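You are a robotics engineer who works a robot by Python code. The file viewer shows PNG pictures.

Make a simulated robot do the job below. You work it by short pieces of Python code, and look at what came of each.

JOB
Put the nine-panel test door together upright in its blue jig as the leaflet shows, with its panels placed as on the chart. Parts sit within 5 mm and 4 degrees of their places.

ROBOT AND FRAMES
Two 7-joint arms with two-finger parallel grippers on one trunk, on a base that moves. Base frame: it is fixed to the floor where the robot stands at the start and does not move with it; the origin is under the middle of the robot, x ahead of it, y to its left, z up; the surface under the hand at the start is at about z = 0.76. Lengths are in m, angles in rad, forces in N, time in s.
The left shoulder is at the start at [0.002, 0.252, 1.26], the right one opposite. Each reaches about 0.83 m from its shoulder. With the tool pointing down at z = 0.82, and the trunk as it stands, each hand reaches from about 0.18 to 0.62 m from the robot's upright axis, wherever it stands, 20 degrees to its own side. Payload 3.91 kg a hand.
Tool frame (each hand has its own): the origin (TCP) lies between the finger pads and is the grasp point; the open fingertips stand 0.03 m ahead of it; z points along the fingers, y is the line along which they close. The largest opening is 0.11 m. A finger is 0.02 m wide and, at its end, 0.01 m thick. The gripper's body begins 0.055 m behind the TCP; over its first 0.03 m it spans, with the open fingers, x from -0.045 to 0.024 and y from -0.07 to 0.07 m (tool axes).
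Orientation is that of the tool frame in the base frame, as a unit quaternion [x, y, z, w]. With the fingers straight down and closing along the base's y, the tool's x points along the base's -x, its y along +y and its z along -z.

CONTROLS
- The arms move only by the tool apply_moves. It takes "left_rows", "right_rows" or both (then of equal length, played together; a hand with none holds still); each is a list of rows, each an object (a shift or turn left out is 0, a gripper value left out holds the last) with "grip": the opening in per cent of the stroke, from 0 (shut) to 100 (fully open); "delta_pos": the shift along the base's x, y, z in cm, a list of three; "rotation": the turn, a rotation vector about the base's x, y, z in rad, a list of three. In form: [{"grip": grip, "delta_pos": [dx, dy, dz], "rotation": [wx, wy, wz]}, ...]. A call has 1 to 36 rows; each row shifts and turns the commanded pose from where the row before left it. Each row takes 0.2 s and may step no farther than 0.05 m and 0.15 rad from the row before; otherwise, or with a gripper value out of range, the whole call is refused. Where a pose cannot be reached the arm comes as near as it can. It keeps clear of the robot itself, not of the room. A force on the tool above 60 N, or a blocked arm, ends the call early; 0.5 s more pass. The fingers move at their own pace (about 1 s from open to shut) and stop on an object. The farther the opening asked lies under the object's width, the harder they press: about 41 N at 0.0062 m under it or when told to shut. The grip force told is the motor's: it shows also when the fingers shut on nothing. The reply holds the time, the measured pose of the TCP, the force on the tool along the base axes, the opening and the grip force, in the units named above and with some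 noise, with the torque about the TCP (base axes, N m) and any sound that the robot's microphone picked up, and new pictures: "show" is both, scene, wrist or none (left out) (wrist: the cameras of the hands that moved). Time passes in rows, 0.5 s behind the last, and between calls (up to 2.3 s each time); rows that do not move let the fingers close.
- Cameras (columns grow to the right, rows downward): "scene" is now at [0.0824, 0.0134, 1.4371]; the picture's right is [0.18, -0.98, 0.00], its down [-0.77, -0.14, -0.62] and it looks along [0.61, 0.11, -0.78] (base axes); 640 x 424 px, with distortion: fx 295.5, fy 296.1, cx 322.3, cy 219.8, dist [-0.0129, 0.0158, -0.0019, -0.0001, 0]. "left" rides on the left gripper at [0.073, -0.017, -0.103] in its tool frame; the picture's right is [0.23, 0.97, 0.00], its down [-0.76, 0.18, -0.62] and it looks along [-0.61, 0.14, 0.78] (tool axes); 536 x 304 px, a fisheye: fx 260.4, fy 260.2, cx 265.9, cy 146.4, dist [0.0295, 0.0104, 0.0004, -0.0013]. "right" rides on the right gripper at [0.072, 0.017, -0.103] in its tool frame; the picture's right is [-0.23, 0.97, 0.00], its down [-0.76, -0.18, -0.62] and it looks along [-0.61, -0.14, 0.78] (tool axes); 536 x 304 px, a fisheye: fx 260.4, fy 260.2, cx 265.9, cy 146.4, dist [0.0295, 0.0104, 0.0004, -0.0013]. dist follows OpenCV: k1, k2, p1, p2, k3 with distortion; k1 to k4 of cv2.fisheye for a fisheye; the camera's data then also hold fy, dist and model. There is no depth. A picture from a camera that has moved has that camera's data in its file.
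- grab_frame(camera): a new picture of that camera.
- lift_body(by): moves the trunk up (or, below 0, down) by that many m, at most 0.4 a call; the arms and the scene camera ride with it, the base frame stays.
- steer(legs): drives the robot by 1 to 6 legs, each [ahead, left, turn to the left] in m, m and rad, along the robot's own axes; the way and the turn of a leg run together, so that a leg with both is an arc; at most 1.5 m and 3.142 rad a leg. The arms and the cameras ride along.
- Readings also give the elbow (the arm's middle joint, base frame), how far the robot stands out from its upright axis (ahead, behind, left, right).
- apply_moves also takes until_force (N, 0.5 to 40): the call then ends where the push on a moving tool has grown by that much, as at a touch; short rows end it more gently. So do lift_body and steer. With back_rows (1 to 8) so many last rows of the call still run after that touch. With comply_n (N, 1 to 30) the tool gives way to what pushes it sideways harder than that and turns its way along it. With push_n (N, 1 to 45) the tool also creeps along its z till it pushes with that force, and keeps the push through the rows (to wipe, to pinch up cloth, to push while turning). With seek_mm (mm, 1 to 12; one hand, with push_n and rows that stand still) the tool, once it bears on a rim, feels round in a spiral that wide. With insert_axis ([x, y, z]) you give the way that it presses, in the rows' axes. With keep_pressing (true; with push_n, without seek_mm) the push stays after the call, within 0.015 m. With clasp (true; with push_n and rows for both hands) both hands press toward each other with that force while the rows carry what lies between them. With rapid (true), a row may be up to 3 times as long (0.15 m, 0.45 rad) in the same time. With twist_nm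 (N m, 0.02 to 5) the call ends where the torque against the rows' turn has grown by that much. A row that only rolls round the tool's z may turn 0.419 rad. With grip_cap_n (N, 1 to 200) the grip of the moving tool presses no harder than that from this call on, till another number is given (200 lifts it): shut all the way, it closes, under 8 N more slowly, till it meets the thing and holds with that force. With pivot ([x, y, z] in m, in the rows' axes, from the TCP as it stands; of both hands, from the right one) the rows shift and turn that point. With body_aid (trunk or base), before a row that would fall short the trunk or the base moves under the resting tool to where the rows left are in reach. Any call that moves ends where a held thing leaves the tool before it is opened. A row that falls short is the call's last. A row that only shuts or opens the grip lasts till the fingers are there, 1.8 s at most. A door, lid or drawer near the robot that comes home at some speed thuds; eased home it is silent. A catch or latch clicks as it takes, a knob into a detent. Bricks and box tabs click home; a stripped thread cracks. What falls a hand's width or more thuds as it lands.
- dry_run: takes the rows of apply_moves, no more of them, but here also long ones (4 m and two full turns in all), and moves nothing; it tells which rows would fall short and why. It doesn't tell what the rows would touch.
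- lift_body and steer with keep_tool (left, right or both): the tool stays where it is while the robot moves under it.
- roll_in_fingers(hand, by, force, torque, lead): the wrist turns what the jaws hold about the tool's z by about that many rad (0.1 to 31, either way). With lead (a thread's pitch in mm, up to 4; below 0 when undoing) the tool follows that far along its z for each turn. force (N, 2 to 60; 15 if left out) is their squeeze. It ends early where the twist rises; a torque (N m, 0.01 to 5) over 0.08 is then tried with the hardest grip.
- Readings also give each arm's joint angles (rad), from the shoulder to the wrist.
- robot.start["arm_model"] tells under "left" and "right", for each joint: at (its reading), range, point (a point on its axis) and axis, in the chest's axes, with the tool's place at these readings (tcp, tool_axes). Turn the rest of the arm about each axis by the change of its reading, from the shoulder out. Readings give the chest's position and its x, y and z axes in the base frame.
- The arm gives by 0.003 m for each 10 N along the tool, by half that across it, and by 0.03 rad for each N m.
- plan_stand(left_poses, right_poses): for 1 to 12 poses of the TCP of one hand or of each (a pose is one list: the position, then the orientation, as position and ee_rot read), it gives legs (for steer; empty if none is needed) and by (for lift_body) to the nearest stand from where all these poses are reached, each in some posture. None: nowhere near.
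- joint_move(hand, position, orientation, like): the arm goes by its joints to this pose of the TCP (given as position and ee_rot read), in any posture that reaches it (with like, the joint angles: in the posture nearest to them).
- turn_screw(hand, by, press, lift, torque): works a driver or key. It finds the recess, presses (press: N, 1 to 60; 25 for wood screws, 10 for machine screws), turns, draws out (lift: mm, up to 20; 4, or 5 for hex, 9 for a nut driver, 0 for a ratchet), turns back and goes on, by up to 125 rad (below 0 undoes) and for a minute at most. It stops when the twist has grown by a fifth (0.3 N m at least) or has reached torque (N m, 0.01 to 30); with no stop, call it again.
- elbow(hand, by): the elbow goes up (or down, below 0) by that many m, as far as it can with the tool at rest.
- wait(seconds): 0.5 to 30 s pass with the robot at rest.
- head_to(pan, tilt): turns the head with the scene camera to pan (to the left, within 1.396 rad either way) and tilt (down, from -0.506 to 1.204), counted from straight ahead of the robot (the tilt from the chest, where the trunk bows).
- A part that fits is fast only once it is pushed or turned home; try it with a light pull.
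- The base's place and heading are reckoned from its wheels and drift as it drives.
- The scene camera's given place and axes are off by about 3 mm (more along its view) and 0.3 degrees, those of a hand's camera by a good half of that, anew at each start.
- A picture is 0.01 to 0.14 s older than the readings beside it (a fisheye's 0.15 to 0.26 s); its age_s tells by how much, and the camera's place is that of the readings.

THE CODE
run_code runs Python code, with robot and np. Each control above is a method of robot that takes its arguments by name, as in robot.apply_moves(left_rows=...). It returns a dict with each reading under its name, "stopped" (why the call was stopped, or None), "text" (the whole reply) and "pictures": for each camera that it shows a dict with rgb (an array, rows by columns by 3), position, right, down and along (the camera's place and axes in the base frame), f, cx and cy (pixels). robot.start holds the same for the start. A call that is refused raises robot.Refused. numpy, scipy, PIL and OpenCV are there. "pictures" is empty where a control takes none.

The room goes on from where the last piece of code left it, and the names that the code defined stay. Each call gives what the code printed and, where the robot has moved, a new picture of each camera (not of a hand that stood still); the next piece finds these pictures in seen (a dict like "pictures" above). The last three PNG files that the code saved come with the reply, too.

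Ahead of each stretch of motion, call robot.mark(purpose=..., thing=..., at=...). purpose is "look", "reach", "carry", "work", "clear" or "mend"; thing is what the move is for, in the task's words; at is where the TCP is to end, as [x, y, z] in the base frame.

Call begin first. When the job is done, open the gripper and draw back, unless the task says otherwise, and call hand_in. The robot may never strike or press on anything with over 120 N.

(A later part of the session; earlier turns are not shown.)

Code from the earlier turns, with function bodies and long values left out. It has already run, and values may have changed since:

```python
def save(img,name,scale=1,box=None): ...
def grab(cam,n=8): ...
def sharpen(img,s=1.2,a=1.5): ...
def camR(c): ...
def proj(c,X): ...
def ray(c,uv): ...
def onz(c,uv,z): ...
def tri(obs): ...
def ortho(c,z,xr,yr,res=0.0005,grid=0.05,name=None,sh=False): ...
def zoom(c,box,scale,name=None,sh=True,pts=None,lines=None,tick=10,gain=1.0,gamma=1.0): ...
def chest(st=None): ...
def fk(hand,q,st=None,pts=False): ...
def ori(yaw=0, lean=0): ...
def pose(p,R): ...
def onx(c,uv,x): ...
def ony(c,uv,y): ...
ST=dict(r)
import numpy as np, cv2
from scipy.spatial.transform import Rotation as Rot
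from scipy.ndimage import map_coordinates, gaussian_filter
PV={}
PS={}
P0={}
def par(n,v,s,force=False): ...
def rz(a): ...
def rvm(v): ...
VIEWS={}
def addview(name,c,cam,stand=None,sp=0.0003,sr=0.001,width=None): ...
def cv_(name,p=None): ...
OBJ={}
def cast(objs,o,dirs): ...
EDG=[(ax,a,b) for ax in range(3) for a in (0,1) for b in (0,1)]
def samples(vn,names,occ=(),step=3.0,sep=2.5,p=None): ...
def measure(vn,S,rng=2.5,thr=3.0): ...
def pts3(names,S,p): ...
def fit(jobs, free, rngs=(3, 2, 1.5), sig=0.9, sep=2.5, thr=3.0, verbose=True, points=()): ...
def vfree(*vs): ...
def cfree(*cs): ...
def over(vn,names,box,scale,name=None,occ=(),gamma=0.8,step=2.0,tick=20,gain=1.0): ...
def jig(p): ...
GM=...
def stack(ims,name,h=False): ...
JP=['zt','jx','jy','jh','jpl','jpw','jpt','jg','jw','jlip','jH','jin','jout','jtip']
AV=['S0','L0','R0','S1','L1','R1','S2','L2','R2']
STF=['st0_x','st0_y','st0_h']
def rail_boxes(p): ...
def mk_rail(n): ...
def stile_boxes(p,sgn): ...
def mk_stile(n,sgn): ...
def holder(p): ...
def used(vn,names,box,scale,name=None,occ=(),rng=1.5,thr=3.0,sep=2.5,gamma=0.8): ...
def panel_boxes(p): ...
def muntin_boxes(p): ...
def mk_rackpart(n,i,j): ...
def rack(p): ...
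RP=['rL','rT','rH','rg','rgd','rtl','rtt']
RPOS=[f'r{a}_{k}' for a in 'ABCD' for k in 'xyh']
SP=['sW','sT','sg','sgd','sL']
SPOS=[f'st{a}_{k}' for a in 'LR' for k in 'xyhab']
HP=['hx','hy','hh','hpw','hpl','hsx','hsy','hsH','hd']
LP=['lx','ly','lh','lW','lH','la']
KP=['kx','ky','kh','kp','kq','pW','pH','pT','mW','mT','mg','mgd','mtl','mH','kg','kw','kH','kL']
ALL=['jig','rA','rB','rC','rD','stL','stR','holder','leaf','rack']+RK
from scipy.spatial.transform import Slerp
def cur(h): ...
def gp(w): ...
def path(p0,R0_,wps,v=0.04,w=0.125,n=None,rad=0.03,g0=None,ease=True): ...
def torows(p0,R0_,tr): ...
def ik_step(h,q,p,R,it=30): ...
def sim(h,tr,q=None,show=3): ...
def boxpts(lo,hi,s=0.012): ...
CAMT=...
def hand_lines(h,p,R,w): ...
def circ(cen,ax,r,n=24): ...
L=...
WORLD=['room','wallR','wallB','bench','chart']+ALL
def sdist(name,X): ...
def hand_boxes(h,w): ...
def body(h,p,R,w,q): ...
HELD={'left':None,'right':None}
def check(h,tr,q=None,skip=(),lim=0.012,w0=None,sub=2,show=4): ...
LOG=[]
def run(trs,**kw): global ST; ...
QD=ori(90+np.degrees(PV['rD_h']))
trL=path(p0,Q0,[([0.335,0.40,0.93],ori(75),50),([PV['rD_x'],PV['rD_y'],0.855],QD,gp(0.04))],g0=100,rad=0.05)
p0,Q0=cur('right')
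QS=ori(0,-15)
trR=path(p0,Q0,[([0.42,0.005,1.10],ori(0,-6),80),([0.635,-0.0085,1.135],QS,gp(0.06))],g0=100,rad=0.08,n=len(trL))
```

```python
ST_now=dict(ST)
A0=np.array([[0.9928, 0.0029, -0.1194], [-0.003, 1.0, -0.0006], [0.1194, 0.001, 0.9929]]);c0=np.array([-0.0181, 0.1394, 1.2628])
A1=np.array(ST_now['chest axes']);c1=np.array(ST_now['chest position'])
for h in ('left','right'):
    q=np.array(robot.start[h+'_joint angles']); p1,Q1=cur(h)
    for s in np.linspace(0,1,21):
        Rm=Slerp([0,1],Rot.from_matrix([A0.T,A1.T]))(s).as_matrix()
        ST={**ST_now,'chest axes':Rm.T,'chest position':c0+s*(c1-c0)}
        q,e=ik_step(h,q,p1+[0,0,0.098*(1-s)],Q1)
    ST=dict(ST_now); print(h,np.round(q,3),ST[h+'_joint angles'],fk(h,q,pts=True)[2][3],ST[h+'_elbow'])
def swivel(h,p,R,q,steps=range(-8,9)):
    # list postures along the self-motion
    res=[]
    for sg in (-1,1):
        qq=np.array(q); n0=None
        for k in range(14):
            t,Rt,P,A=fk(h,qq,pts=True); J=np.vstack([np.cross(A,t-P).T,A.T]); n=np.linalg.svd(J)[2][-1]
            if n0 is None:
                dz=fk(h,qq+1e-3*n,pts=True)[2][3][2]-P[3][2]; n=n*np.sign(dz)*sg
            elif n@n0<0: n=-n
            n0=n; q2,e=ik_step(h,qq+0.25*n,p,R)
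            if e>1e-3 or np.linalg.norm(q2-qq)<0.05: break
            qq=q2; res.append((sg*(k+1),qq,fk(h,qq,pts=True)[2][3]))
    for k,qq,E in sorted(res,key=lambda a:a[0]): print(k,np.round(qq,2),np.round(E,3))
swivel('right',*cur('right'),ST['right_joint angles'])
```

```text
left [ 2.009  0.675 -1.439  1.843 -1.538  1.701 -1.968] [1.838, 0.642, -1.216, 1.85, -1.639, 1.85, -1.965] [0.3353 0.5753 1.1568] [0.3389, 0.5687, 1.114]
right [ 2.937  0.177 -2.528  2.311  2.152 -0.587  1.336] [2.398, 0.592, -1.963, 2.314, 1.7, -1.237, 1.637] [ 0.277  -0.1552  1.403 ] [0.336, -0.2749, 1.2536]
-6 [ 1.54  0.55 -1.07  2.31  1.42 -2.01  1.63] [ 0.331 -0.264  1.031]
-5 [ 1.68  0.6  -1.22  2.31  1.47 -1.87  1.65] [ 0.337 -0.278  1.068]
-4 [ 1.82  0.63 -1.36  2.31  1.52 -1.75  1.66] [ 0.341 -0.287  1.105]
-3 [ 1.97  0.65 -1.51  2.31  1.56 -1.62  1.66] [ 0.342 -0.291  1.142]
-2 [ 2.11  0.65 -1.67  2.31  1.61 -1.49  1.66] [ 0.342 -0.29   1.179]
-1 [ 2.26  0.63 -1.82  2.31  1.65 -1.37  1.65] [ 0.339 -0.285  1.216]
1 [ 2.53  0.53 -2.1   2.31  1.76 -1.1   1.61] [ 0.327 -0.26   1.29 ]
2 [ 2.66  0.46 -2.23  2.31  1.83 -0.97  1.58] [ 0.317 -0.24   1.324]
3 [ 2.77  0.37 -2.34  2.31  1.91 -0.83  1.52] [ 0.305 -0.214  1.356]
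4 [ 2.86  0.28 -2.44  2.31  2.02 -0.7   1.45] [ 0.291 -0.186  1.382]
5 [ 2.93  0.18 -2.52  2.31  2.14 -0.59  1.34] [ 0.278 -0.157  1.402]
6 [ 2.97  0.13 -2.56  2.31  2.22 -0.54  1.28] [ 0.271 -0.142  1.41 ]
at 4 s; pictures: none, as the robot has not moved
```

```python
robot.mark(purpose='reach',thing='bottom rail (left hand) and right stile (right hand)',at=[0.315,0.422,0.81])
r=run({'left':trL,'right':trR}); print(r['text'][:1500])
```

```text
t 8.0 stopped: None {"left joints allow a turn about the tool's z of": [2.618, -3.316], "right joints allow a turn about the tool's z of": [2.269, -3.665]}
left p [0.316  0.422  0.8529] dp mm [ 0.7  0.1 -2.1] dr mrad [-1.4 -1.5  1.5] F [-0.6, 0.3, 1.0] T [0.02, -0.01, -0.01] w 0.0396 0.0 q [1.482, 1.236, -1.428, 2.429, -1.955, 1.47, -0.295] elb [0.1806, 0.6966, 1.0874]
right p [ 0.6365 -0.0087  1.1335] dp mm [ 1.5 -0.2 -1.5] dr mrad [7.7 9.1 3. ] F [-0.5, 0.3, -0.2] T [0.02, 0.0, 0.0] w 0.0598 0.0 q [2.449, 0.377, -1.819, 1.201, 1.799, -1.463, 0.792] elb [0.3531, -0.2071, 1.2797]
time_s: 8.0
left_position: [0.316, 0.422, 0.8529]
left_ee_rot: [0.735, -0.679, 0.001, 0.0]
left_wrist_force: [-0.6, 0.3, 1.0]
left_wrist_torque: [0.02, -0.01, -0.01]
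left_gripper_width: 0.0396
left_grip_force: 0.0
left_joint angles: [1.482, 1.236, -1.428, 2.429, -1.955, 1.47, -0.295]
left_elbow: [0.1806, 0.6966, 1.0874]
right_position: [0.6365, -0.0087, 1.1335]
right_ee_rot: [-0.001, 0.992, 0.004, 0.126]
right_wrist_force: [-0.5, 0.3, -0.2]
right_wrist_torque: [0.02, 0.0, 0.0]
right_gripper_width: 0.0598
right_grip_force: 0.0
right_joint angles: [2.449, 0.377, -1.819, 1.201, 1.799, -1.463, 0.792]
right_elbow: [0.3531, -0.2071, 1.2797]
left joints allow a turn about the tool's z of: [2.618, -3.316]
right joints allow a turn about the tool's z of: [2.269, -3.665]
trunk travel left (down, up): [-0.414, 0.1]
robot x, y, heading: [-0.0025, 0.1389, 0.005]
stands out: [0.665, 0.285, 0.621, 0.424]
chest position: [0.0417, 0.1373, 1.1614]
chest axes: [[0.9044, 0.0026, -0.4267], [-0.0029, 1.0, 0.0], [0.4267, 0.0013, 0.9044]]
head pan, tilt: [0.178, 0.901]
at 8 s; pictures: scene, right, left
```

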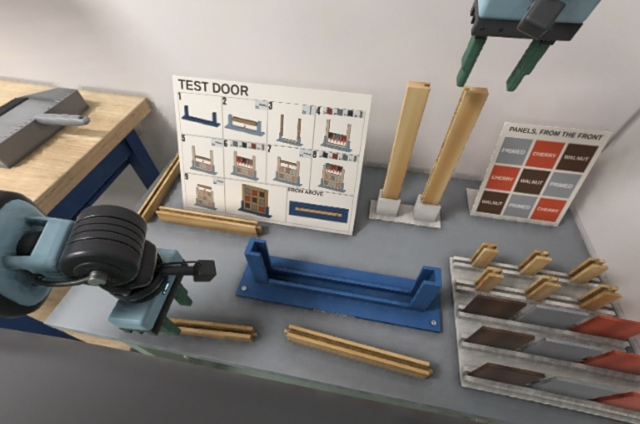

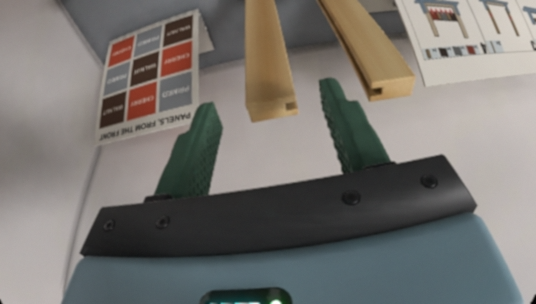

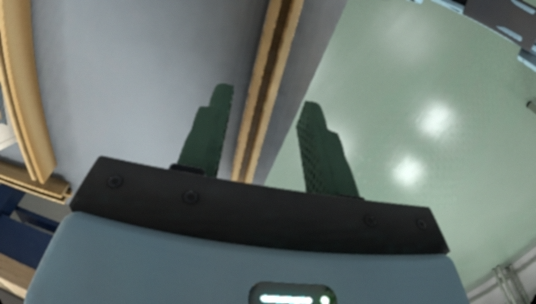

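```python
SPH=np.array([[np.cos(a)*np.cos(b),np.sin(a)*np.cos(b),np.sin(b)] for a in np.linspace(0,2*np.pi,12,endpoint=False) for b in np.linspace(-1.3,1.3,5)])
def automask(c,cam,st):
    M=[]
    def add(X,grow=2):
        Y=(X-c['position'])@c['along']; 
        X=X[Y>0.02] if c['model']!='fisheye' else X[Y>0.15*np.linalg.norm(X-c['position'],axis=1)]
        if len(X)<3: return
        if c['model']!='fisheye':
            Z=(X-c['position'])@camR(c).T; a=np.clip(Z[:,:2]/Z[:,2:],-4,4); uv=a*[c['f'],c['fy']]+[c['cx'],c['cy']]
        else: uv=proj(c,X)
        uv=np.vstack([uv+[dx,dy] for dx in(-grow,grow) for dy in(-grow,grow)])
        M.append(cv2.convexHull(uv.astype(np.int32))[:,0])
    for h in ('left','right'):
        p=np.array(st[h+'_position']);R=Rot.from_quat(st[h+'_ee_rot']);Rm=R.as_matrix();w=st[h+'_gripper_width']
        for k,(Rb,tb,bs) in enumerate(hand_boxes(h,w)):
            if h==cam and k>=4: continue
            add((boxpts(*bs[0],0.01)@Rb.T+tb)@Rm.T+p,2)
        if h==cam: continue
        B=body(h,p,R,w,st[h+'_joint angles'])
        add(np.vstack([x+0.01*SPH for x in B['cam'][0][-6:]]))
        for k in ('wrist','fore','upper'):
            X,r=B[k]
            for i in range(len(X)-1): add(np.vstack([X[i]+r[i]*SPH,X[i+1]+r[i+1]*SPH]))
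    if cam!='scene': M+=GM[cam]
    return M
NV=[3]
def shot(cams=('scene','left','right'),n=6):
    k=NV[0]; NV[0]+=1; out=[]
    for cam in cams:
        c=grab(cam,2 if cam=='scene' else n); nm=cam[0].upper()+str(k)
        v=addview(nm,c,cam,None,0.0006,0.002); v['st']=dict(ST); v['masks']=automask(c,cam,ST); out.append(nm)
    print(out); return out
shot()
zoom(cv_('S3'),(165,65,380,240),6,'a.png',tick=0);
stack([over('L3',ALL,(0,0,400,220),2.6),over('R3',ALL,(150,0,536,180),2.7)],'b.png');
```

```text
['S3', 'L3', 'R3']
at 8 s; pictures: a.png, b.png
```

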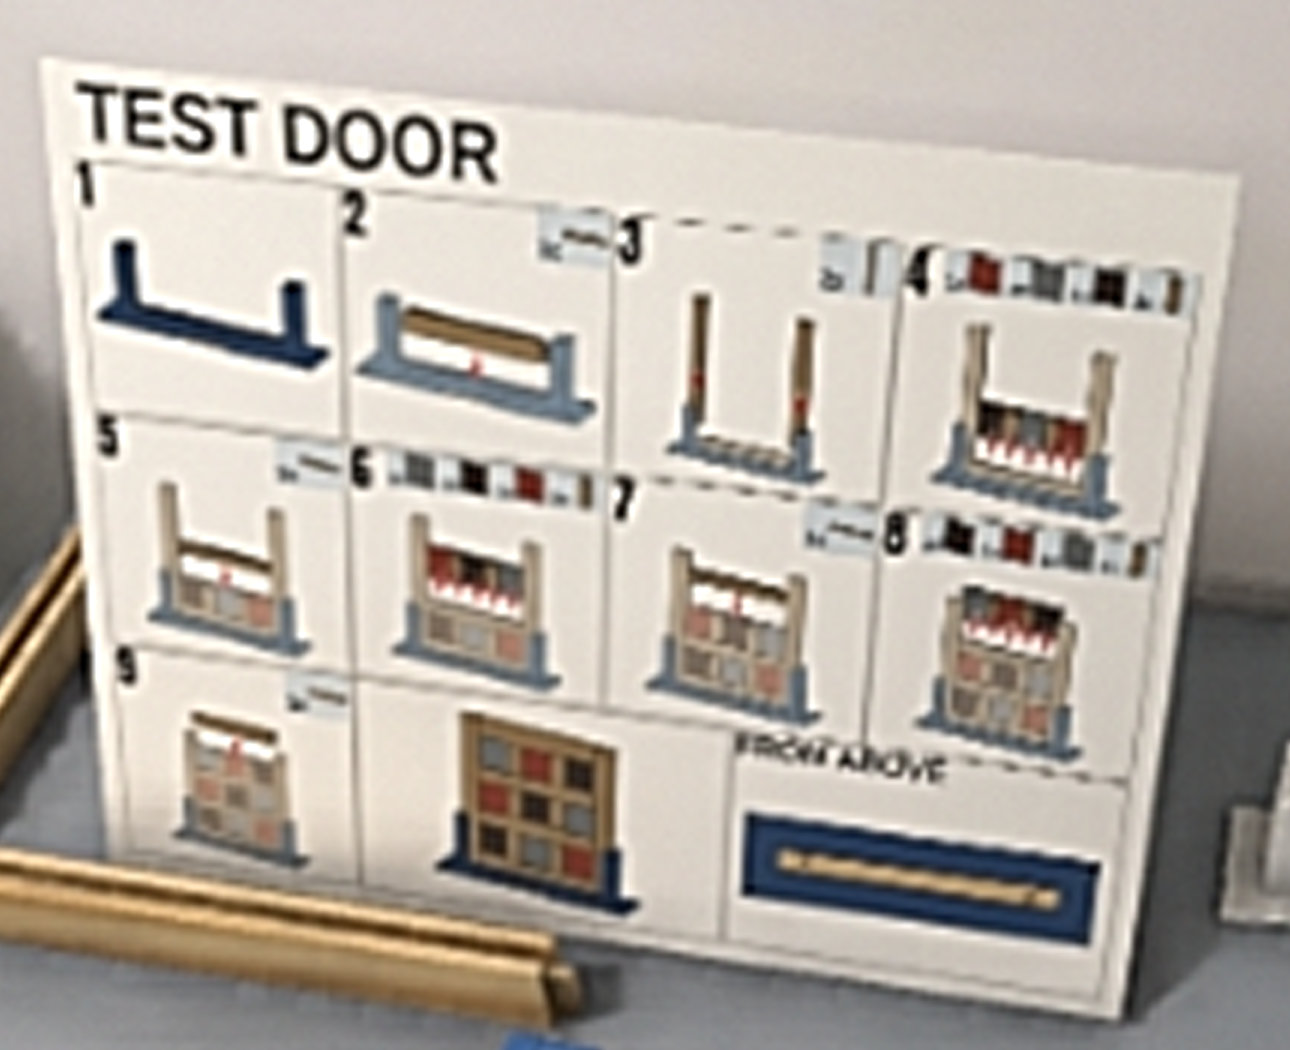

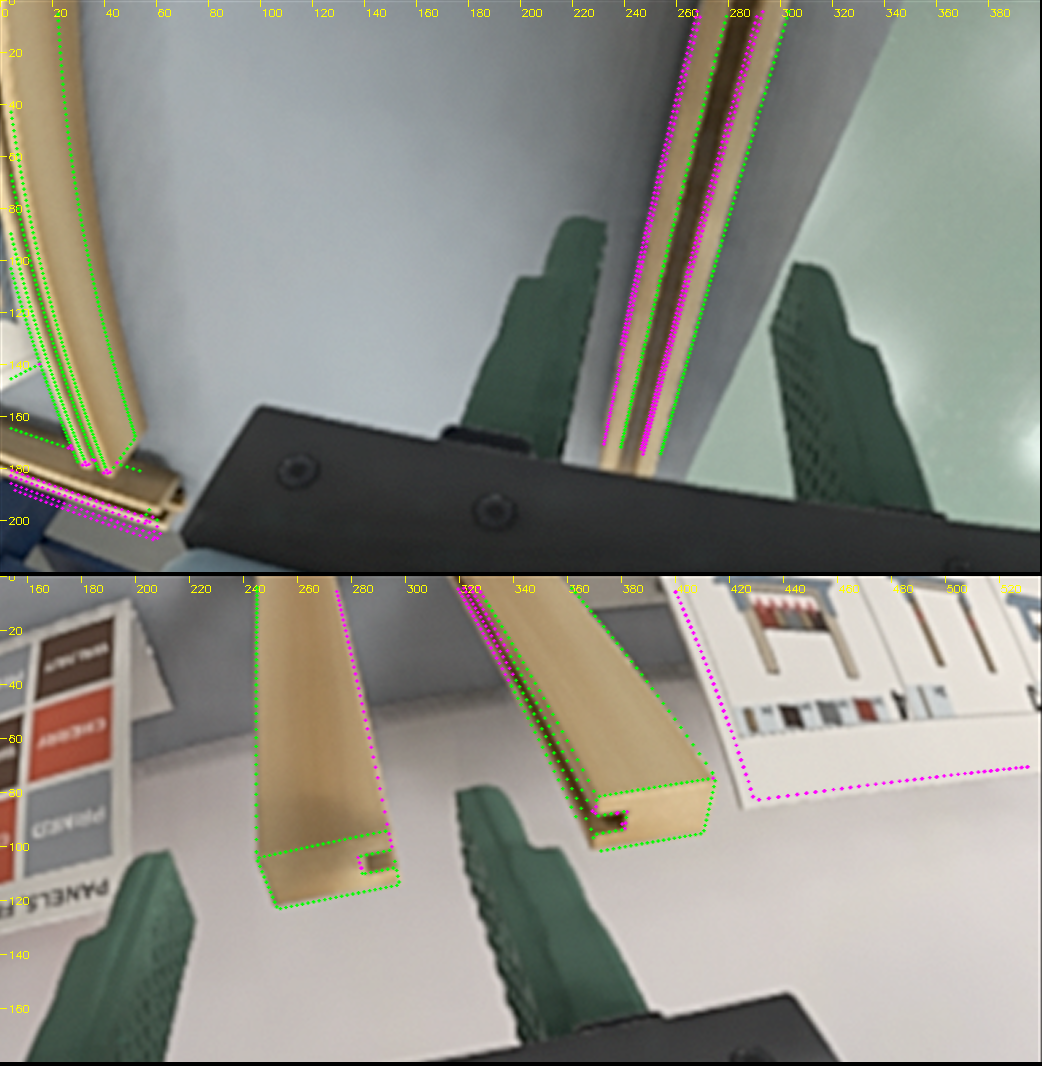

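```python
def setp(**k):
    for n,v in k.items(): PV[n]=P0[n]=v
setp(zt=0.761,rH=0.030,jpt=0.006,sL=0.3135,la=0.44,lH=0.302,kz=0.009,hsH=0.066); PS['kz']=0.004
AV+=['S3','L3','R3']
fit([(v,['leaf','rB'],('rA',)) for v in ['S0','S2','S3','R3','L3']],LP+['rB_x','rB_y','rB_h'],rngs=(5,3),sep=2.0)
ALLP=JP+RP+RPOS+SP+SPOS+HP+LP+KP+['kz']
fit([(v,ALL,()) for v in AV],ALLP+cfree('scene','left','right')+vfree(*AV)+STF,rngs=(2.5,1.5),sep=2.2)
for v in AV[-3:]: print(v,np.round([PV[k]*1000 for k in vfree(v)],1))
stack([over('L3',ALL,(0,0,400,220),2.6),over('R3',ALL,(150,0,536,180),2.7)],'b.png');
```

```text
S0:108/0.30 S2:187/0.28 S3:246/0.41 R3:29/0.13 L3:64/1.04
lx=587.9(0.4); ly=365.5(0.4); lh=-0.2(2.5); lW=211.0(0.3); lH=300.5(0.3); la=531.5(3.8); rB_x=649.9(1.6); rB_y=659.5(0.5); rB_h=-1463.8(6.7)
S0:955/0.13 L0:662/0.23 R0:1370/0.15 S1:1058/0.12 L1:679/0.19 R1:1255/0.16 S2:1840/0.19 L2:755/0.15 R2:1445/0.20 S3:2419/0.14 L3:402/0.34 R3:224/0.27
zt=763.1(1.6); jx=444.8(0.7); jy=168.4(0.6); jh=-8.0(1.6); jpl=200.2(0.4); jpw=50.0(0.2); jpt=3.4(0.5); jg=10.7(0.1); jw=17.8(0.1); jlip=13.3(0.2); jH=110.3(0.4); jin=159.4(0.4); jout=169.9(0.4); jtip=141.0(0.4); rL=123.1(0.4); rT=9.9(0.1); rH=27.3(0.3); rg=3.7(0.1); rgd=8.7(1.2); rtl=7.5(0.7); rtt=2.8(0.3); rA_x=556.0(0.9); rA_y=494.7(1.0); rA_h=-7.4(2.0); rB_x=650.2(1.9); rB_y=660.0(1.3); rB_h=-1467.6(6.8); rC_x=329.4(0.7); rC_y=121.7(0.8); rC_h=-82.1(1.7); rD_x=314.4(0.7); rD_y=423.5(1.2); rD_h=76.3(2.1); sW=17.5(0.1); sT=10.2(0.1); sg=3.4(0.1); sgd=9.3(0.7); sL=311.3(0.8); stL_x=672.7(1.2); stL_y=82.2(0.9); stL_h=8.4(8.9); stL_a=3.7(2.0); stL_b=4.6(3.3); stR_x=671.8(1.1); stR_y=-8.1(1.0); stR_h=6.6(9.1); stR_a=2.1(2.2); stR_b=4.3(2.9); hx=670.2(1.1); hy=37.7(0.9); hh=-5.2(5.9); hpw=28.5(0.9); hpl=84.0(0.5); hsx=18.1(0.5); hsy=23.1(0.4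); hsH=65.4(0.7); hd=44.4(0.4); lx=586.0(0.8); ly=366.4(0.8); lh=-8.6(1.9); lW=211.0(0.5); lH=301.0(0.6); la=523.7(3.3); kx=435.6(0.9); ky=-206.0(1.1); kh=-8.2(1.6); kp=55.1(0.1); kq=94.8(0.2); pW=38.9(0.2); pH=79.7(0.4); pT=2.5(0.0); mW=12.4(0.1); mT=10.0(0.1); mg=3.6(0.1); mgd=8.5(1.0); mtl=7.8(0.5); mH=85.1(0.6); kg=3.3(0.1); kw=11.2(0.1); kH=13.8(0.3); kL=142.3(0.4); kz=2.4(0.7); scene_t0=0.0(1.0); scene_t1=0.9(1.1); scene_t2=-0.9(1.2); scene_r0=0.9(1.5); scene_r1=1.5(1.6); scene_r2=0.2(1.6); left_t0=1.3(0.7); left_t1=0.0(0.9); left_t2=-1.4(1.2); left_r0=2.0(1.5); left_r1=-0.3(1.5); left_r2=2.0(1.6); right_t0=1.3(0.8); right_t1=-1.2(1.0); right_t2=1.3(1.2); right_r0=-1.8(1.4); right_r1=-1.9(1.5); right_r2=-3.7(1.5); st0_x=-0.2(0.6); st0_y=-0.8(0.8); st0_h=1.7(1.3)
S3 [-0.2  0.1 -0.2  0.1 -0.5 -0.1]
L3 [ 0.   0.2 -0.6 -0.7 -0.8  1.1]
R3 [ 0.1  0.2 -0.  -0.7  0.7  0. ]
at 8 s; pictures: b.png
```

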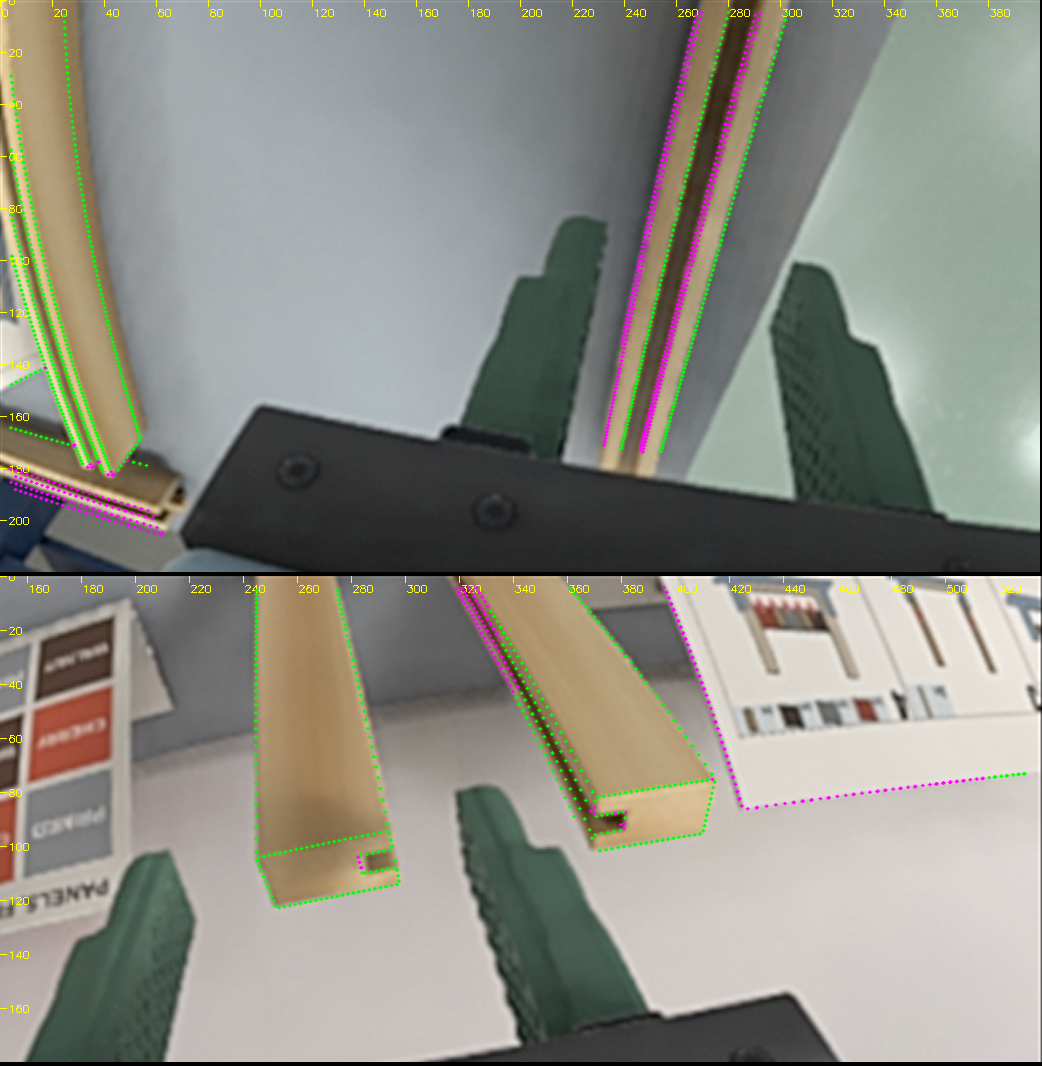

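```python
stack([zoom(cv_('L3'),(0,110,90,215),7,gamma=0.7),zoom(cv_('R2'),(475,110,536,150),9,gamma=0.7)],'a.png',h=True)
stack([zoom(cv_('S3'),(130,195,275,245),8),zoom(cv_('L2'),(280,70,460,150),6.4)],'b.png')
stack([zoom(cv_('S3'),(225,310,330,360),10),zoom(cv_('S3'),(380,340,450,385),10)],'c.png');
```

```text
at 8 s; pictures: a.png, b.png, c.png
```

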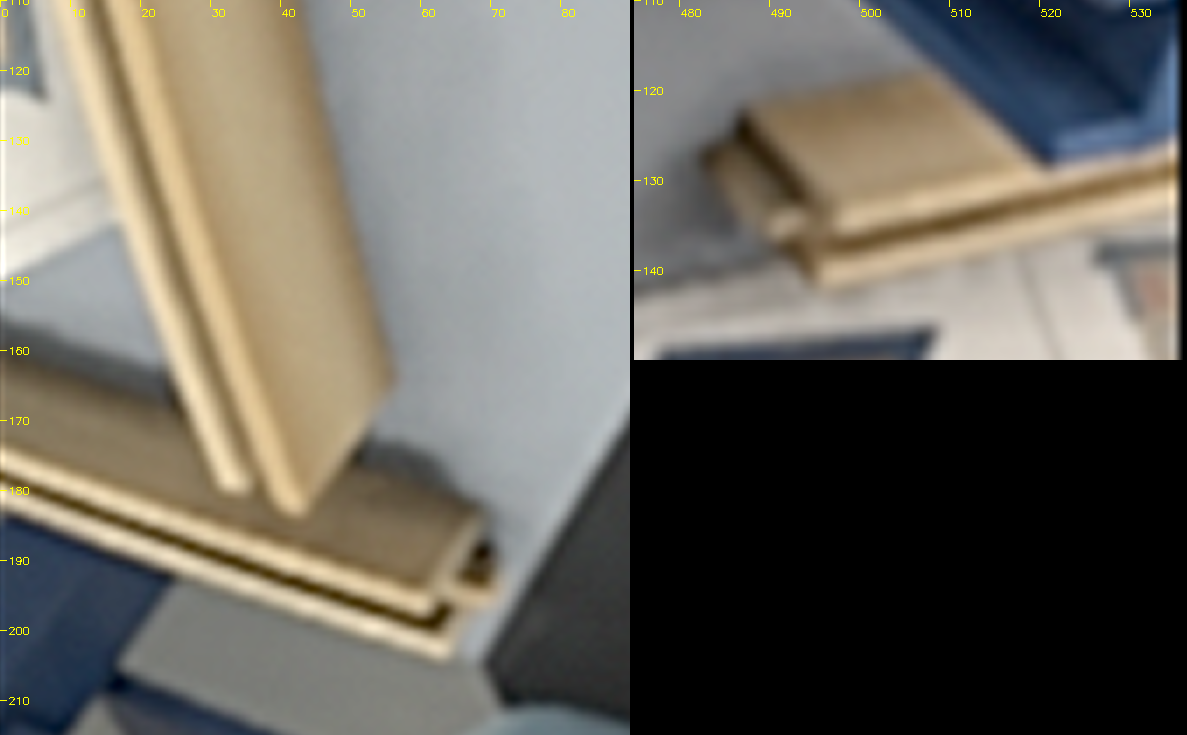

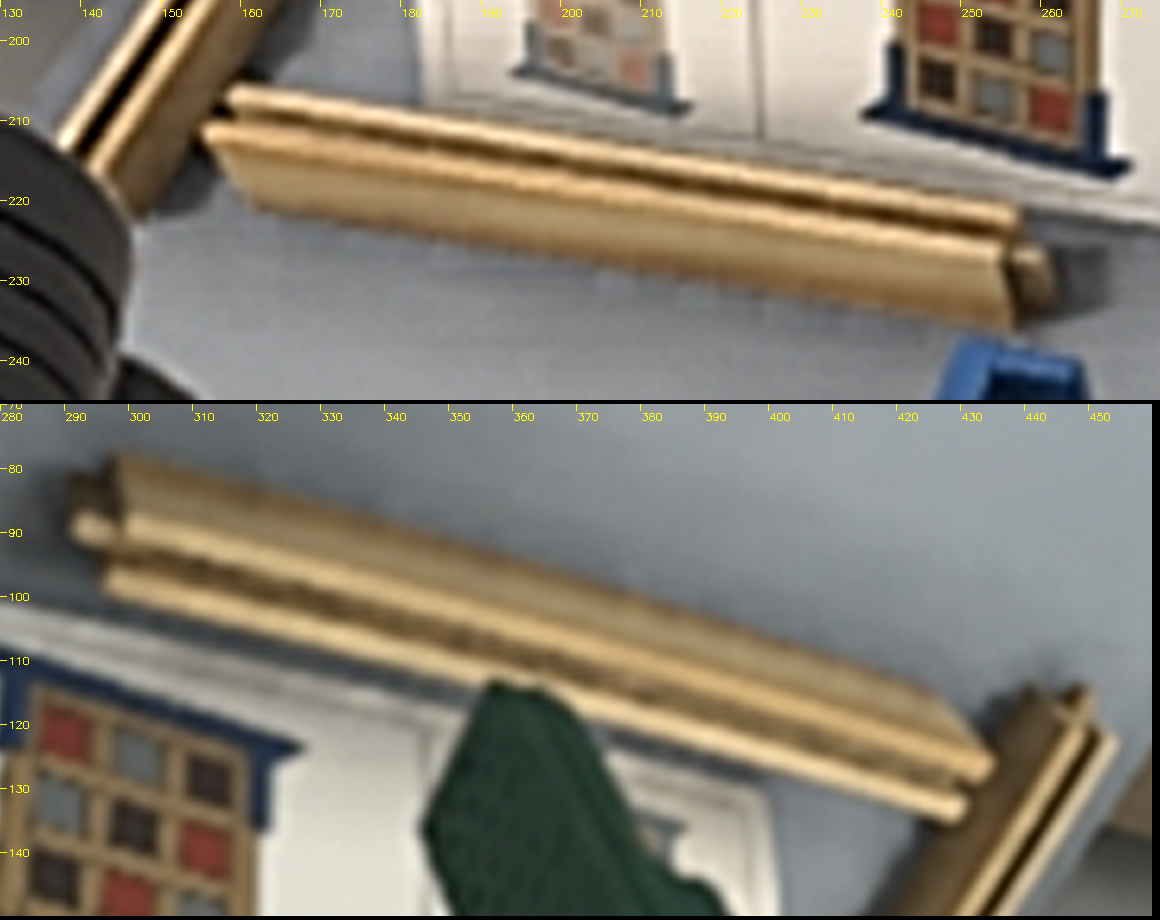

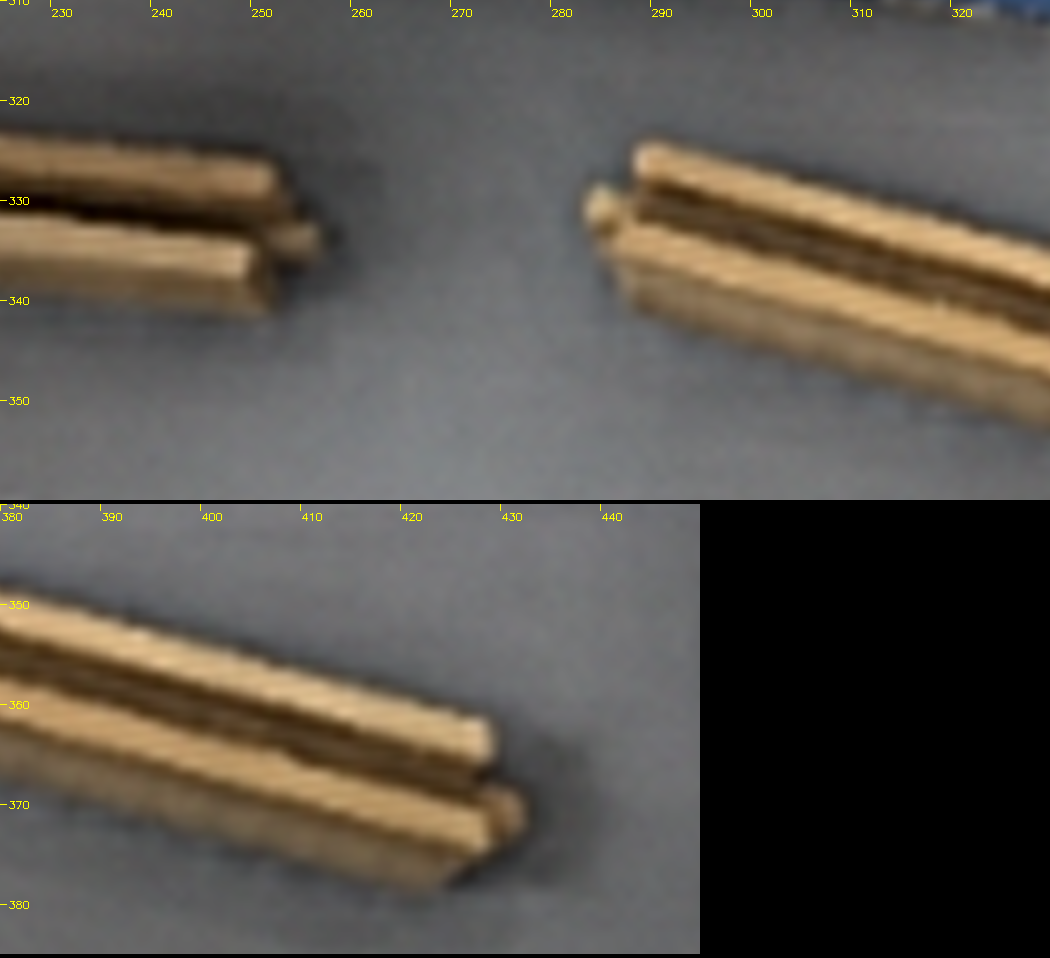

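```python
def mk_rail(n):
    par(n+'_dH',0,0.004); par(n+'_dz',0,0.004)
    def f(p):
        q=dict(rL=p['rL'],rT=p['rT'],rH=p['rH']+p[n+'_dH'],rg=p['rg'],rgd=p['rgd'],rtl=p['rtl'],rtt=p['rtt'])
        return rz(p[n+'_h']),np.array([p[n+'_x'],p[n+'_y'],p['zt']+p[n+'_dz']]),rail_boxes(q)
    OBJ[n]=f
for a in 'ABCD': mk_rail('r'+a)
setp(rB_x=0.646,rB_y=0.657,rB_h=-1.51)
for init in (0.0,0.004):
    for a in 'ABCD': PV[f'r{a}_dH']=init; PV[f'r{a}_dz']=-init
    fit([(v,['rA','rB','rC','rD'],('jig','leaf')) for v in AV],RPOS+[f'r{a}_{k}' for a in 'ABCD' for k in ('dH','dz')],rngs=(3,2,1.5),sep=2.2)
stack([over('L3',['rA','rB'],(0,0,90,215),4.5,occ=('leaf',)),over('S3',['rA','rB'],(130,150,275,245),6,occ=('leaf','jig'))],'a.png',h=True);
```

```text
S0:46/0.36 L0:115/0.28 R0:23/0.18 S1:55/0.35 L1:192/0.22 R1:104/0.20 S2:460/0.13 L2:226/0.21 R2:205/0.19 S3:378/0.15 L3:364/0.27
rA_x=555.8(0.2); rA_y=494.6(0.5); rA_h=-5.6(1.2); rB_x=646.1(8.0); rB_y=655.5(1.2); rB_h=-1507.0(6.3); rC_x=329.1(0.2); rC_y=121.7(0.4); rC_h=-82.0(0.8); rD_x=314.4(0.1); rD_y=423.8(1.2); rD_h=77.2(1.2); rA_dH=-3.7(0.5); rA_dz=4.1(0.5); rB_dH=-4.5(0.7); rB_dz=4.4(1.2); rC_dH=2.4(1.0); rC_dz=-1.0(1.2); rD_dH=-3.4(1.0); rD_dz=2.8(0.9)
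S0:44/0.24 L0:112/0.27 R0:25/0.13 S1:50/0.27 L1:205/0.23 R1:110/0.17 S2:456/0.13 L2:234/0.17 R2:207/0.19 S3:373/0.14 L3:408/0.26
rA_x=555.8(0.2); rA_y=494.5(0.5); rA_h=-6.9(1.1); rB_x=646.3(8.0); rB_y=649.3(0.9); rB_h=-1533.7(6.2); rC_x=329.1(0.2); rC_y=121.7(0.4); rC_h=-82.0(0.8); rD_x=314.4(0.1); rD_y=423.8(1.2); rD_h=77.2(1.2); rA_dH=8.7(0.3); rA_dz=-8.4(0.3); rB_dH=8.7(0.5); rB_dz=-6.0(0.8); rC_dH=2.4(1.0); rC_dz=-1.0(1.2); rD_dH=-3.4(1.0); rD_dz=2.8(0.9)
at 8 s; pictures: a.png
```

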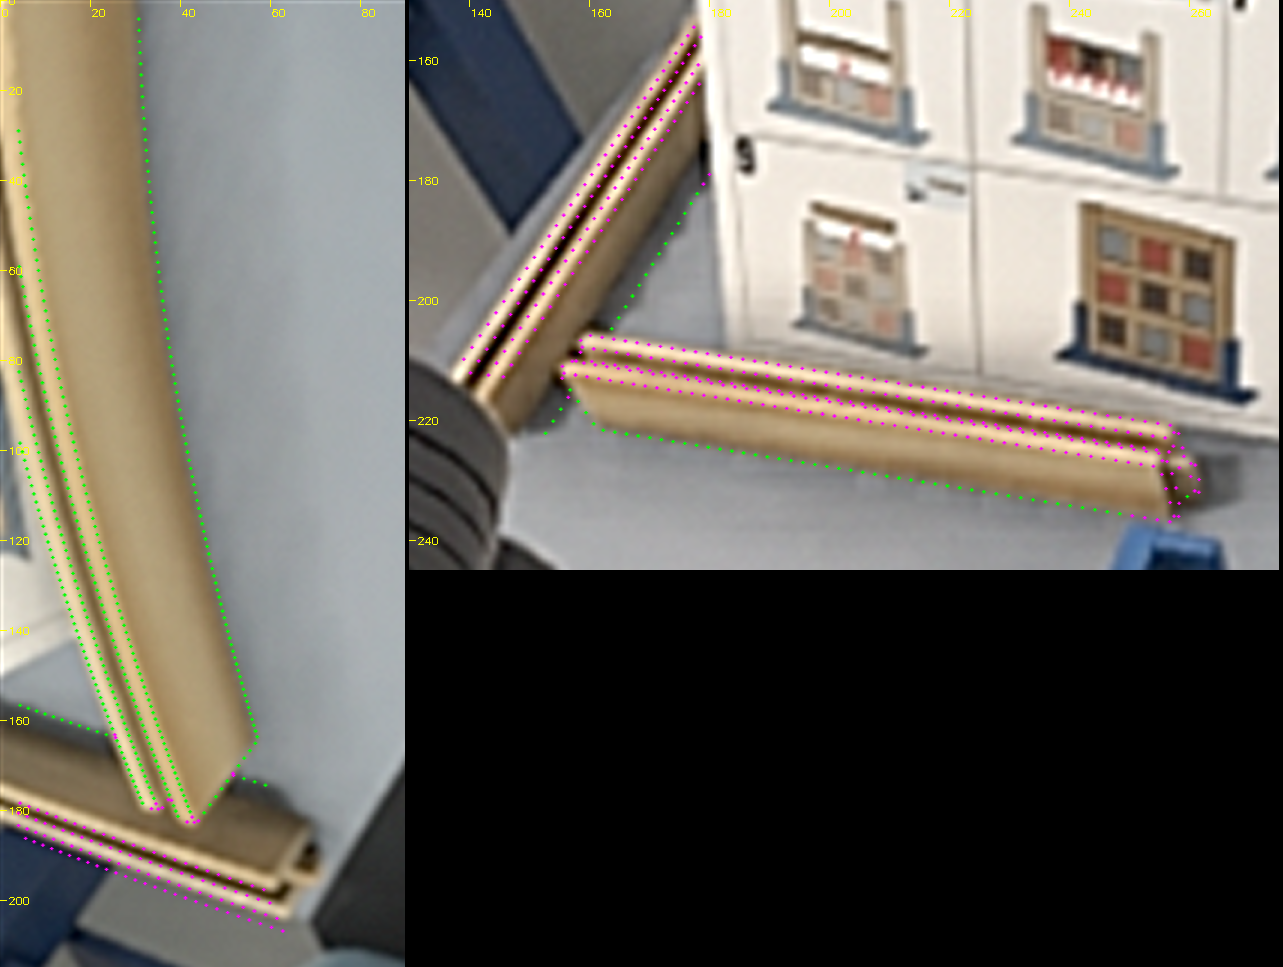

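```python
import importlib
try:
    import matplotlib; matplotlib.use('Agg'); import matplotlib.pyplot as plt; HAVE=True
except Exception as e: HAVE=False; print(e)
def prof(vn,A,B,dv,s,n=40):
    c=cv_(vn); X=np.linspace(A,B,n)[None]+s[:,None,None]*np.array(dv); uv=proj(c,X).astype(np.float32)
    f=VIEWS[vn].get('rgbf').astype(np.float32)
    return np.stack([map_coordinates(f[...,k],[uv[...,1],uv[...,0]],order=3) for k in range(3)],-1).mean(1)
def plot(curves,s,W=420,H=230,title='',tick=5,rng=None):
    im=np.full((H,W,3),255,np.uint8); sm=s*1000
    lo,hi=rng or (min(c.min() for c,_ in curves),max(c.max() for c,_ in curves))
    fx=lambda x:int((x-sm[0])/(sm[-1]-sm[0])*(W-1))
    for x in np.arange(np.ceil(sm[0]/tick)*tick,sm[-1],tick):
        cv2.line(im,(fx(x),0),(fx(x),H),(215,215,215),1); cv2.putText(im,'%g'%x,(fx(x)-10,H-3),0,0.3,(0,0,0),1)
    for c,col in curves: cv2.polylines(im,[np.array([[fx(x),int(H-14-(y-lo)/(hi-lo)*(H-28))] for x,y in zip(sm,c)],np.int32)],False,col,1,cv2.LINE_AA)
    cv2.putText(im,title,(3,11),0,0.4,(0,0,0),1); return im
def pplot(vn,A,B,dv,s,title,tick=5):
    P=prof(vn,A,B,dv,s); return plot([(P.mean(1),(0,0,0)),(100+250*(P[:,0]-P[:,2])/(P[:,0]+P[:,2]),(255,0,0))],s,title=title,tick=tick)
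s=np.arange(0.735,0.805,0.00025); ims=[]
for vn,n,a,b in [('L3','rA',-0.03,0.08),('S3','rA',-0.1,0.1),('S3','rC',-0.1,0.1),('S2','rD',-0.1,0.1),('L2','rA',-0.1,0.1),('S0','rA',-0.1,0.1)]:
    R,t,_=OBJ[n](PV); t=t*[1,1,0]; ims.append(pplot(vn,R@[-0.01,a,0]+t,R@[-0.01,b,0]+t,[0,0,1],s,vn+n))
R,t,_=OBJ['jig'](PV); t=t*[1,1,0]
for vn in ('R2','S3','S0'): ims.append(pplot(vn,R@[-0.05,-0.18,0]+t,R@[-0.05,-0.06,0]+t,[0,0,1],s,vn+'jig'))
stack([np.hstack(ims[i:i+3]) for i in (0,3,6)],'a.png');
```

```text
No module named 'matplotlib'
at 8 s; pictures: a.png
```

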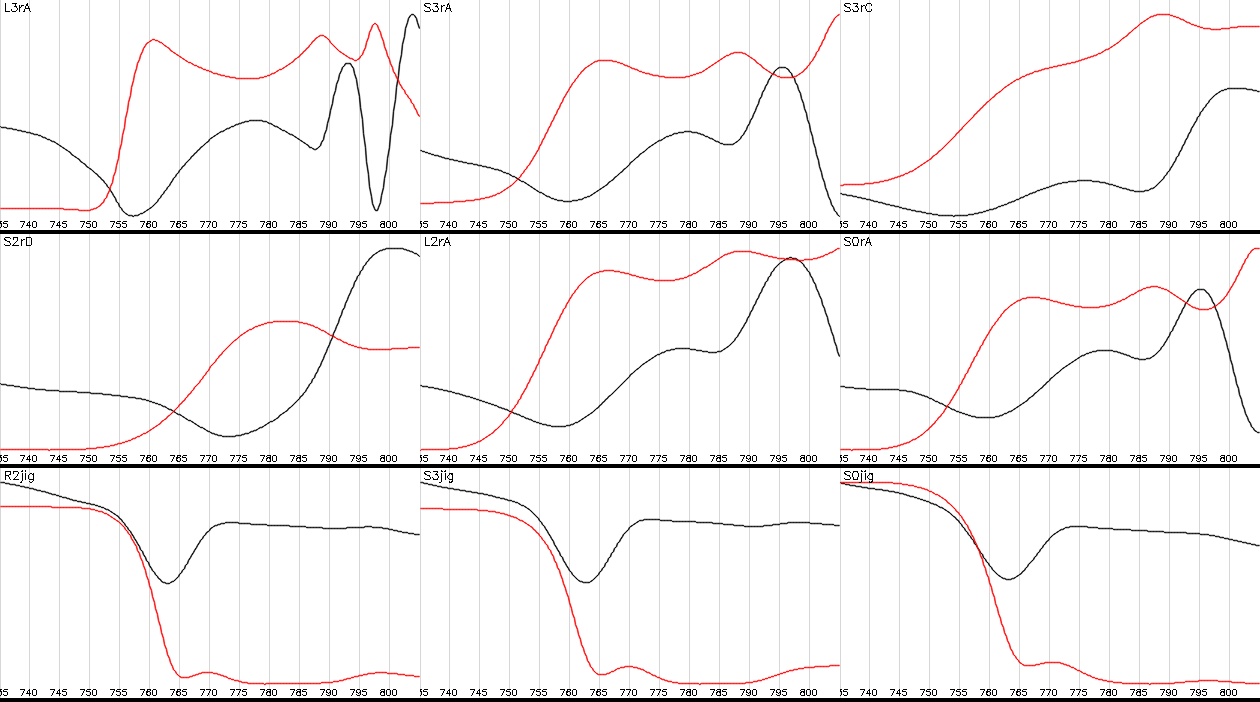

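```python
def feat(f):
    f=f.astype(np.float32); Y=np.sqrt(f.mean(2)+4)*16
    return np.stack([gaussian_filter(a,0.6) for a in (Y*1.5,1.6*(f[...,0]-f[...,2]),1.6*(f[...,1]-(f[...,0]+f[...,2])/2))],0)
for v in VIEWS.values(): v['g']=feat(v['rgbf'])
_addview=addview
def addview(name,c,cam,stand=None,sp=0.0006,sr=0.002,width=None):
    v=_addview(name,c,cam,stand,sp,sr,width); v['g']=feat(v['rgbf']); return v
setp(zt=0.756,rH=0.035,jpt=0.0105,sL=0.3184,kz=0.0095,hsH=0.072,lH=0.305,lx=0.583)
for a in 'ABCD': setp(**{f'r{a}_dH':0,f'r{a}_dz':0}); PS[f'r{a}_dH']=0.008
for dH in (0,-0.01):
    setp(rB_dH=dH,rD_dH=dH,rB_x=0.650,rB_y=0.657-dH*0.8,rB_h=-1.51,rD_x=0.3144-dH*0.2,rD_y=0.4238-dH*0.5)
    fit([(v,['rA','rB','rC','rD'],('jig','leaf')) for v in AV],RPOS+[f'r{a}_dH' for a in 'ABCD']+['zt'],rngs=(3,2,1.5),sep=1.8)
stack([over('L3',['rA','rB'],(0,130,90,215),6,occ=('leaf',)),over('L3',['rD'],(220,0,320,85),6)],'a.png',h=True)
stack([over('S2',['rD','rC'],(115,305,330,355),6),over('S2',['rA','rB'],(125,150,275,245),6,occ=('leaf','jig'))],'b.png');
```

```text
S0:43/0.23 L0:136/0.20 R0:29/0.26 S1:88/0.31 L1:239/0.22 R1:119/0.19 S2:602/0.12 L2:286/0.15 R2:224/0.21 S3:520/0.11 L3:453/0.26
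rA_x=555.7(0.1); rA_y=494.3(0.4); rA_h=-7.8(0.9); rB_x=649.3(1.2); rB_y=651.9(0.4); rB_h=-1517.6(2.8); rC_x=329.5(0.1); rC_y=121.6(0.3); rC_h=-82.2(0.8); rD_x=314.4(0.1); rD_y=423.6(0.7); rD_h=76.7(1.2); rA_dH=-0.2(0.2); rB_dH=1.5(0.4); rC_dH=-0.8(0.6); rD_dH=-1.1(0.4); zt=755.9(0.2)
S0:47/0.20 L0:138/0.24 R0:29/0.26 S1:90/0.22 L1:252/0.32 R1:118/0.19 S2:629/0.12 L2:289/0.14 R2:222/0.18 S3:540/0.11 L3:320/0.35
rA_x=555.5(0.1); rA_y=494.1(0.4); rA_h=-7.5(0.9); rB_x=645.5(2.2); rB_y=663.0(0.4); rB_h=-1518.5(2.7); rC_x=329.4(0.1); rC_y=121.6(0.3); rC_h=-82.2(0.8); rD_x=316.7(0.2); rD_y=431.2(0.8); rD_h=77.5(1.5); rA_dH=-0.4(0.2); rB_dH=-10.6(0.4); rC_dH=-0.9(0.6); rD_dH=-11.1(0.8); zt=756.4(0.2)
at 8 s; pictures: a.png, b.png
```

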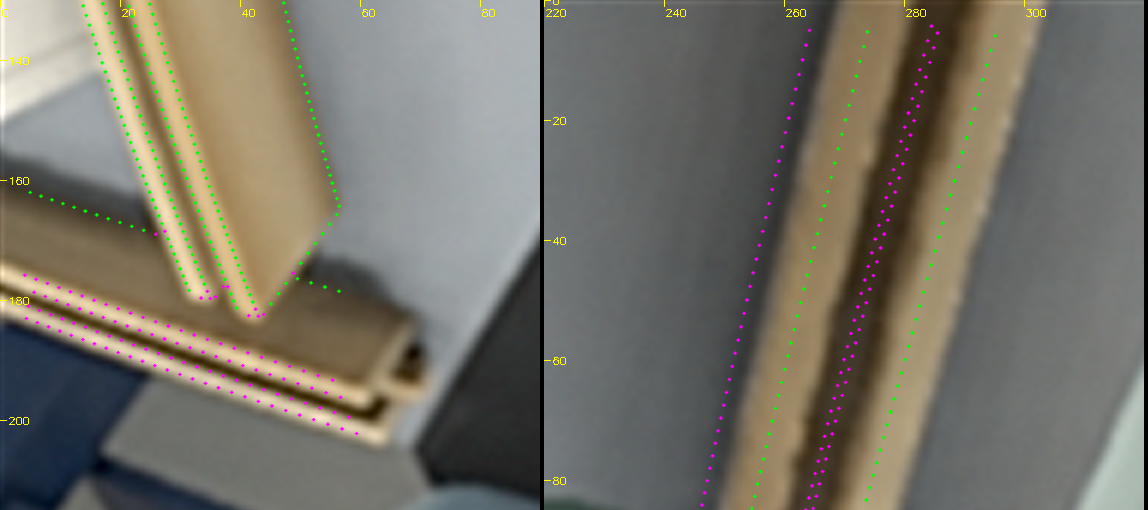

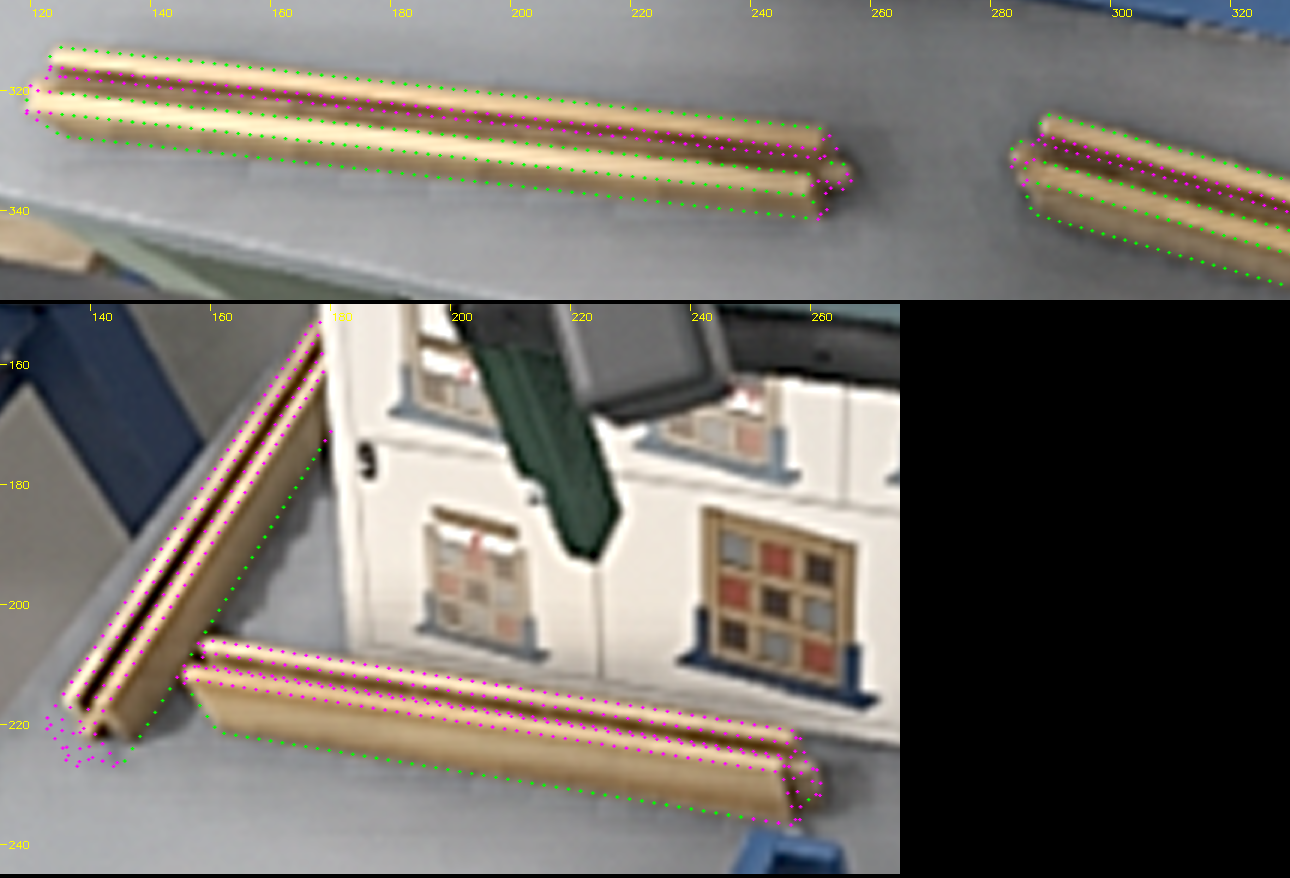

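```python
def xprof(vn,n,a,b,title,half=0.026,hyps=()):
    R,t,bs=OBJ[n](PV); c=cv_(vn); z=0.791; s=np.arange(-half,half,0.0001)
    A=R@[0,a,0]+t*[1,1,0]+[0,0,z]; B=R@[0,b,0]+t*[1,1,0]+[0,0,z]
    P=prof(vn,A,B,R[:,0],s); im=plot([(P.mean(1),(0,0,0)),(P[:,0]-P[:,2]+60,(255,0,0))],s,W=640,H=260,title=title,tick=2)
    o=R.T@(c['position']-(A+B)/2)
    for x,dz,col in [(-.01,0,(0,160,0)),(.01,0,(0,160,0)),(-.0036,0,(0,160,0)),(.0036,0,(0,160,0)),(np.sign(o[0])*.01,-0.035,(0,0,255)),(-np.sign(o[0])*.0036,-0.009,(0,200,200))]:
        xx=x+(o[0]-x)*(-dz)/(o[2]-dz); j=int((xx+half)/(2*half)*639); cv2.line(im,(j,14),(j,245),col,1)
    return im
setp(rD_x=0.3144,rD_y=0.4236,rD_h=0.0767,rD_dH=0,rB_dH=0,rB_x=0.655,rB_y=0.653,rB_h=-1.5176,rA_dH=0,rC_dH=0); PV['zt']=0.756
ims=[xprof('S2','rD',-0.1,-0.02,'S2 D right'),xprof('S2','rD',0.02,0.1,'S2 D left'),xprof('S2','rC',0.02,0.1,'S2 C left'),xprof('S2','rC',-0.1,-0.02,'S2 C right'),xprof('L3','rD',-0.045,0.0,'L3 D'),xprof('R2','rC',-0.1,-0.02,'R2 C')]
stack([np.hstack(ims[i:i+2]) for i in (0,2,4)],'a.png')
stack([zoom(cv_('S2'),(115,305,190,340),16,sh=False),zoom(cv_('S2'),(215,315,335,360),10,sh=False)],'b.png');
```

```text
at 8 s; pictures: a.png, b.png
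```

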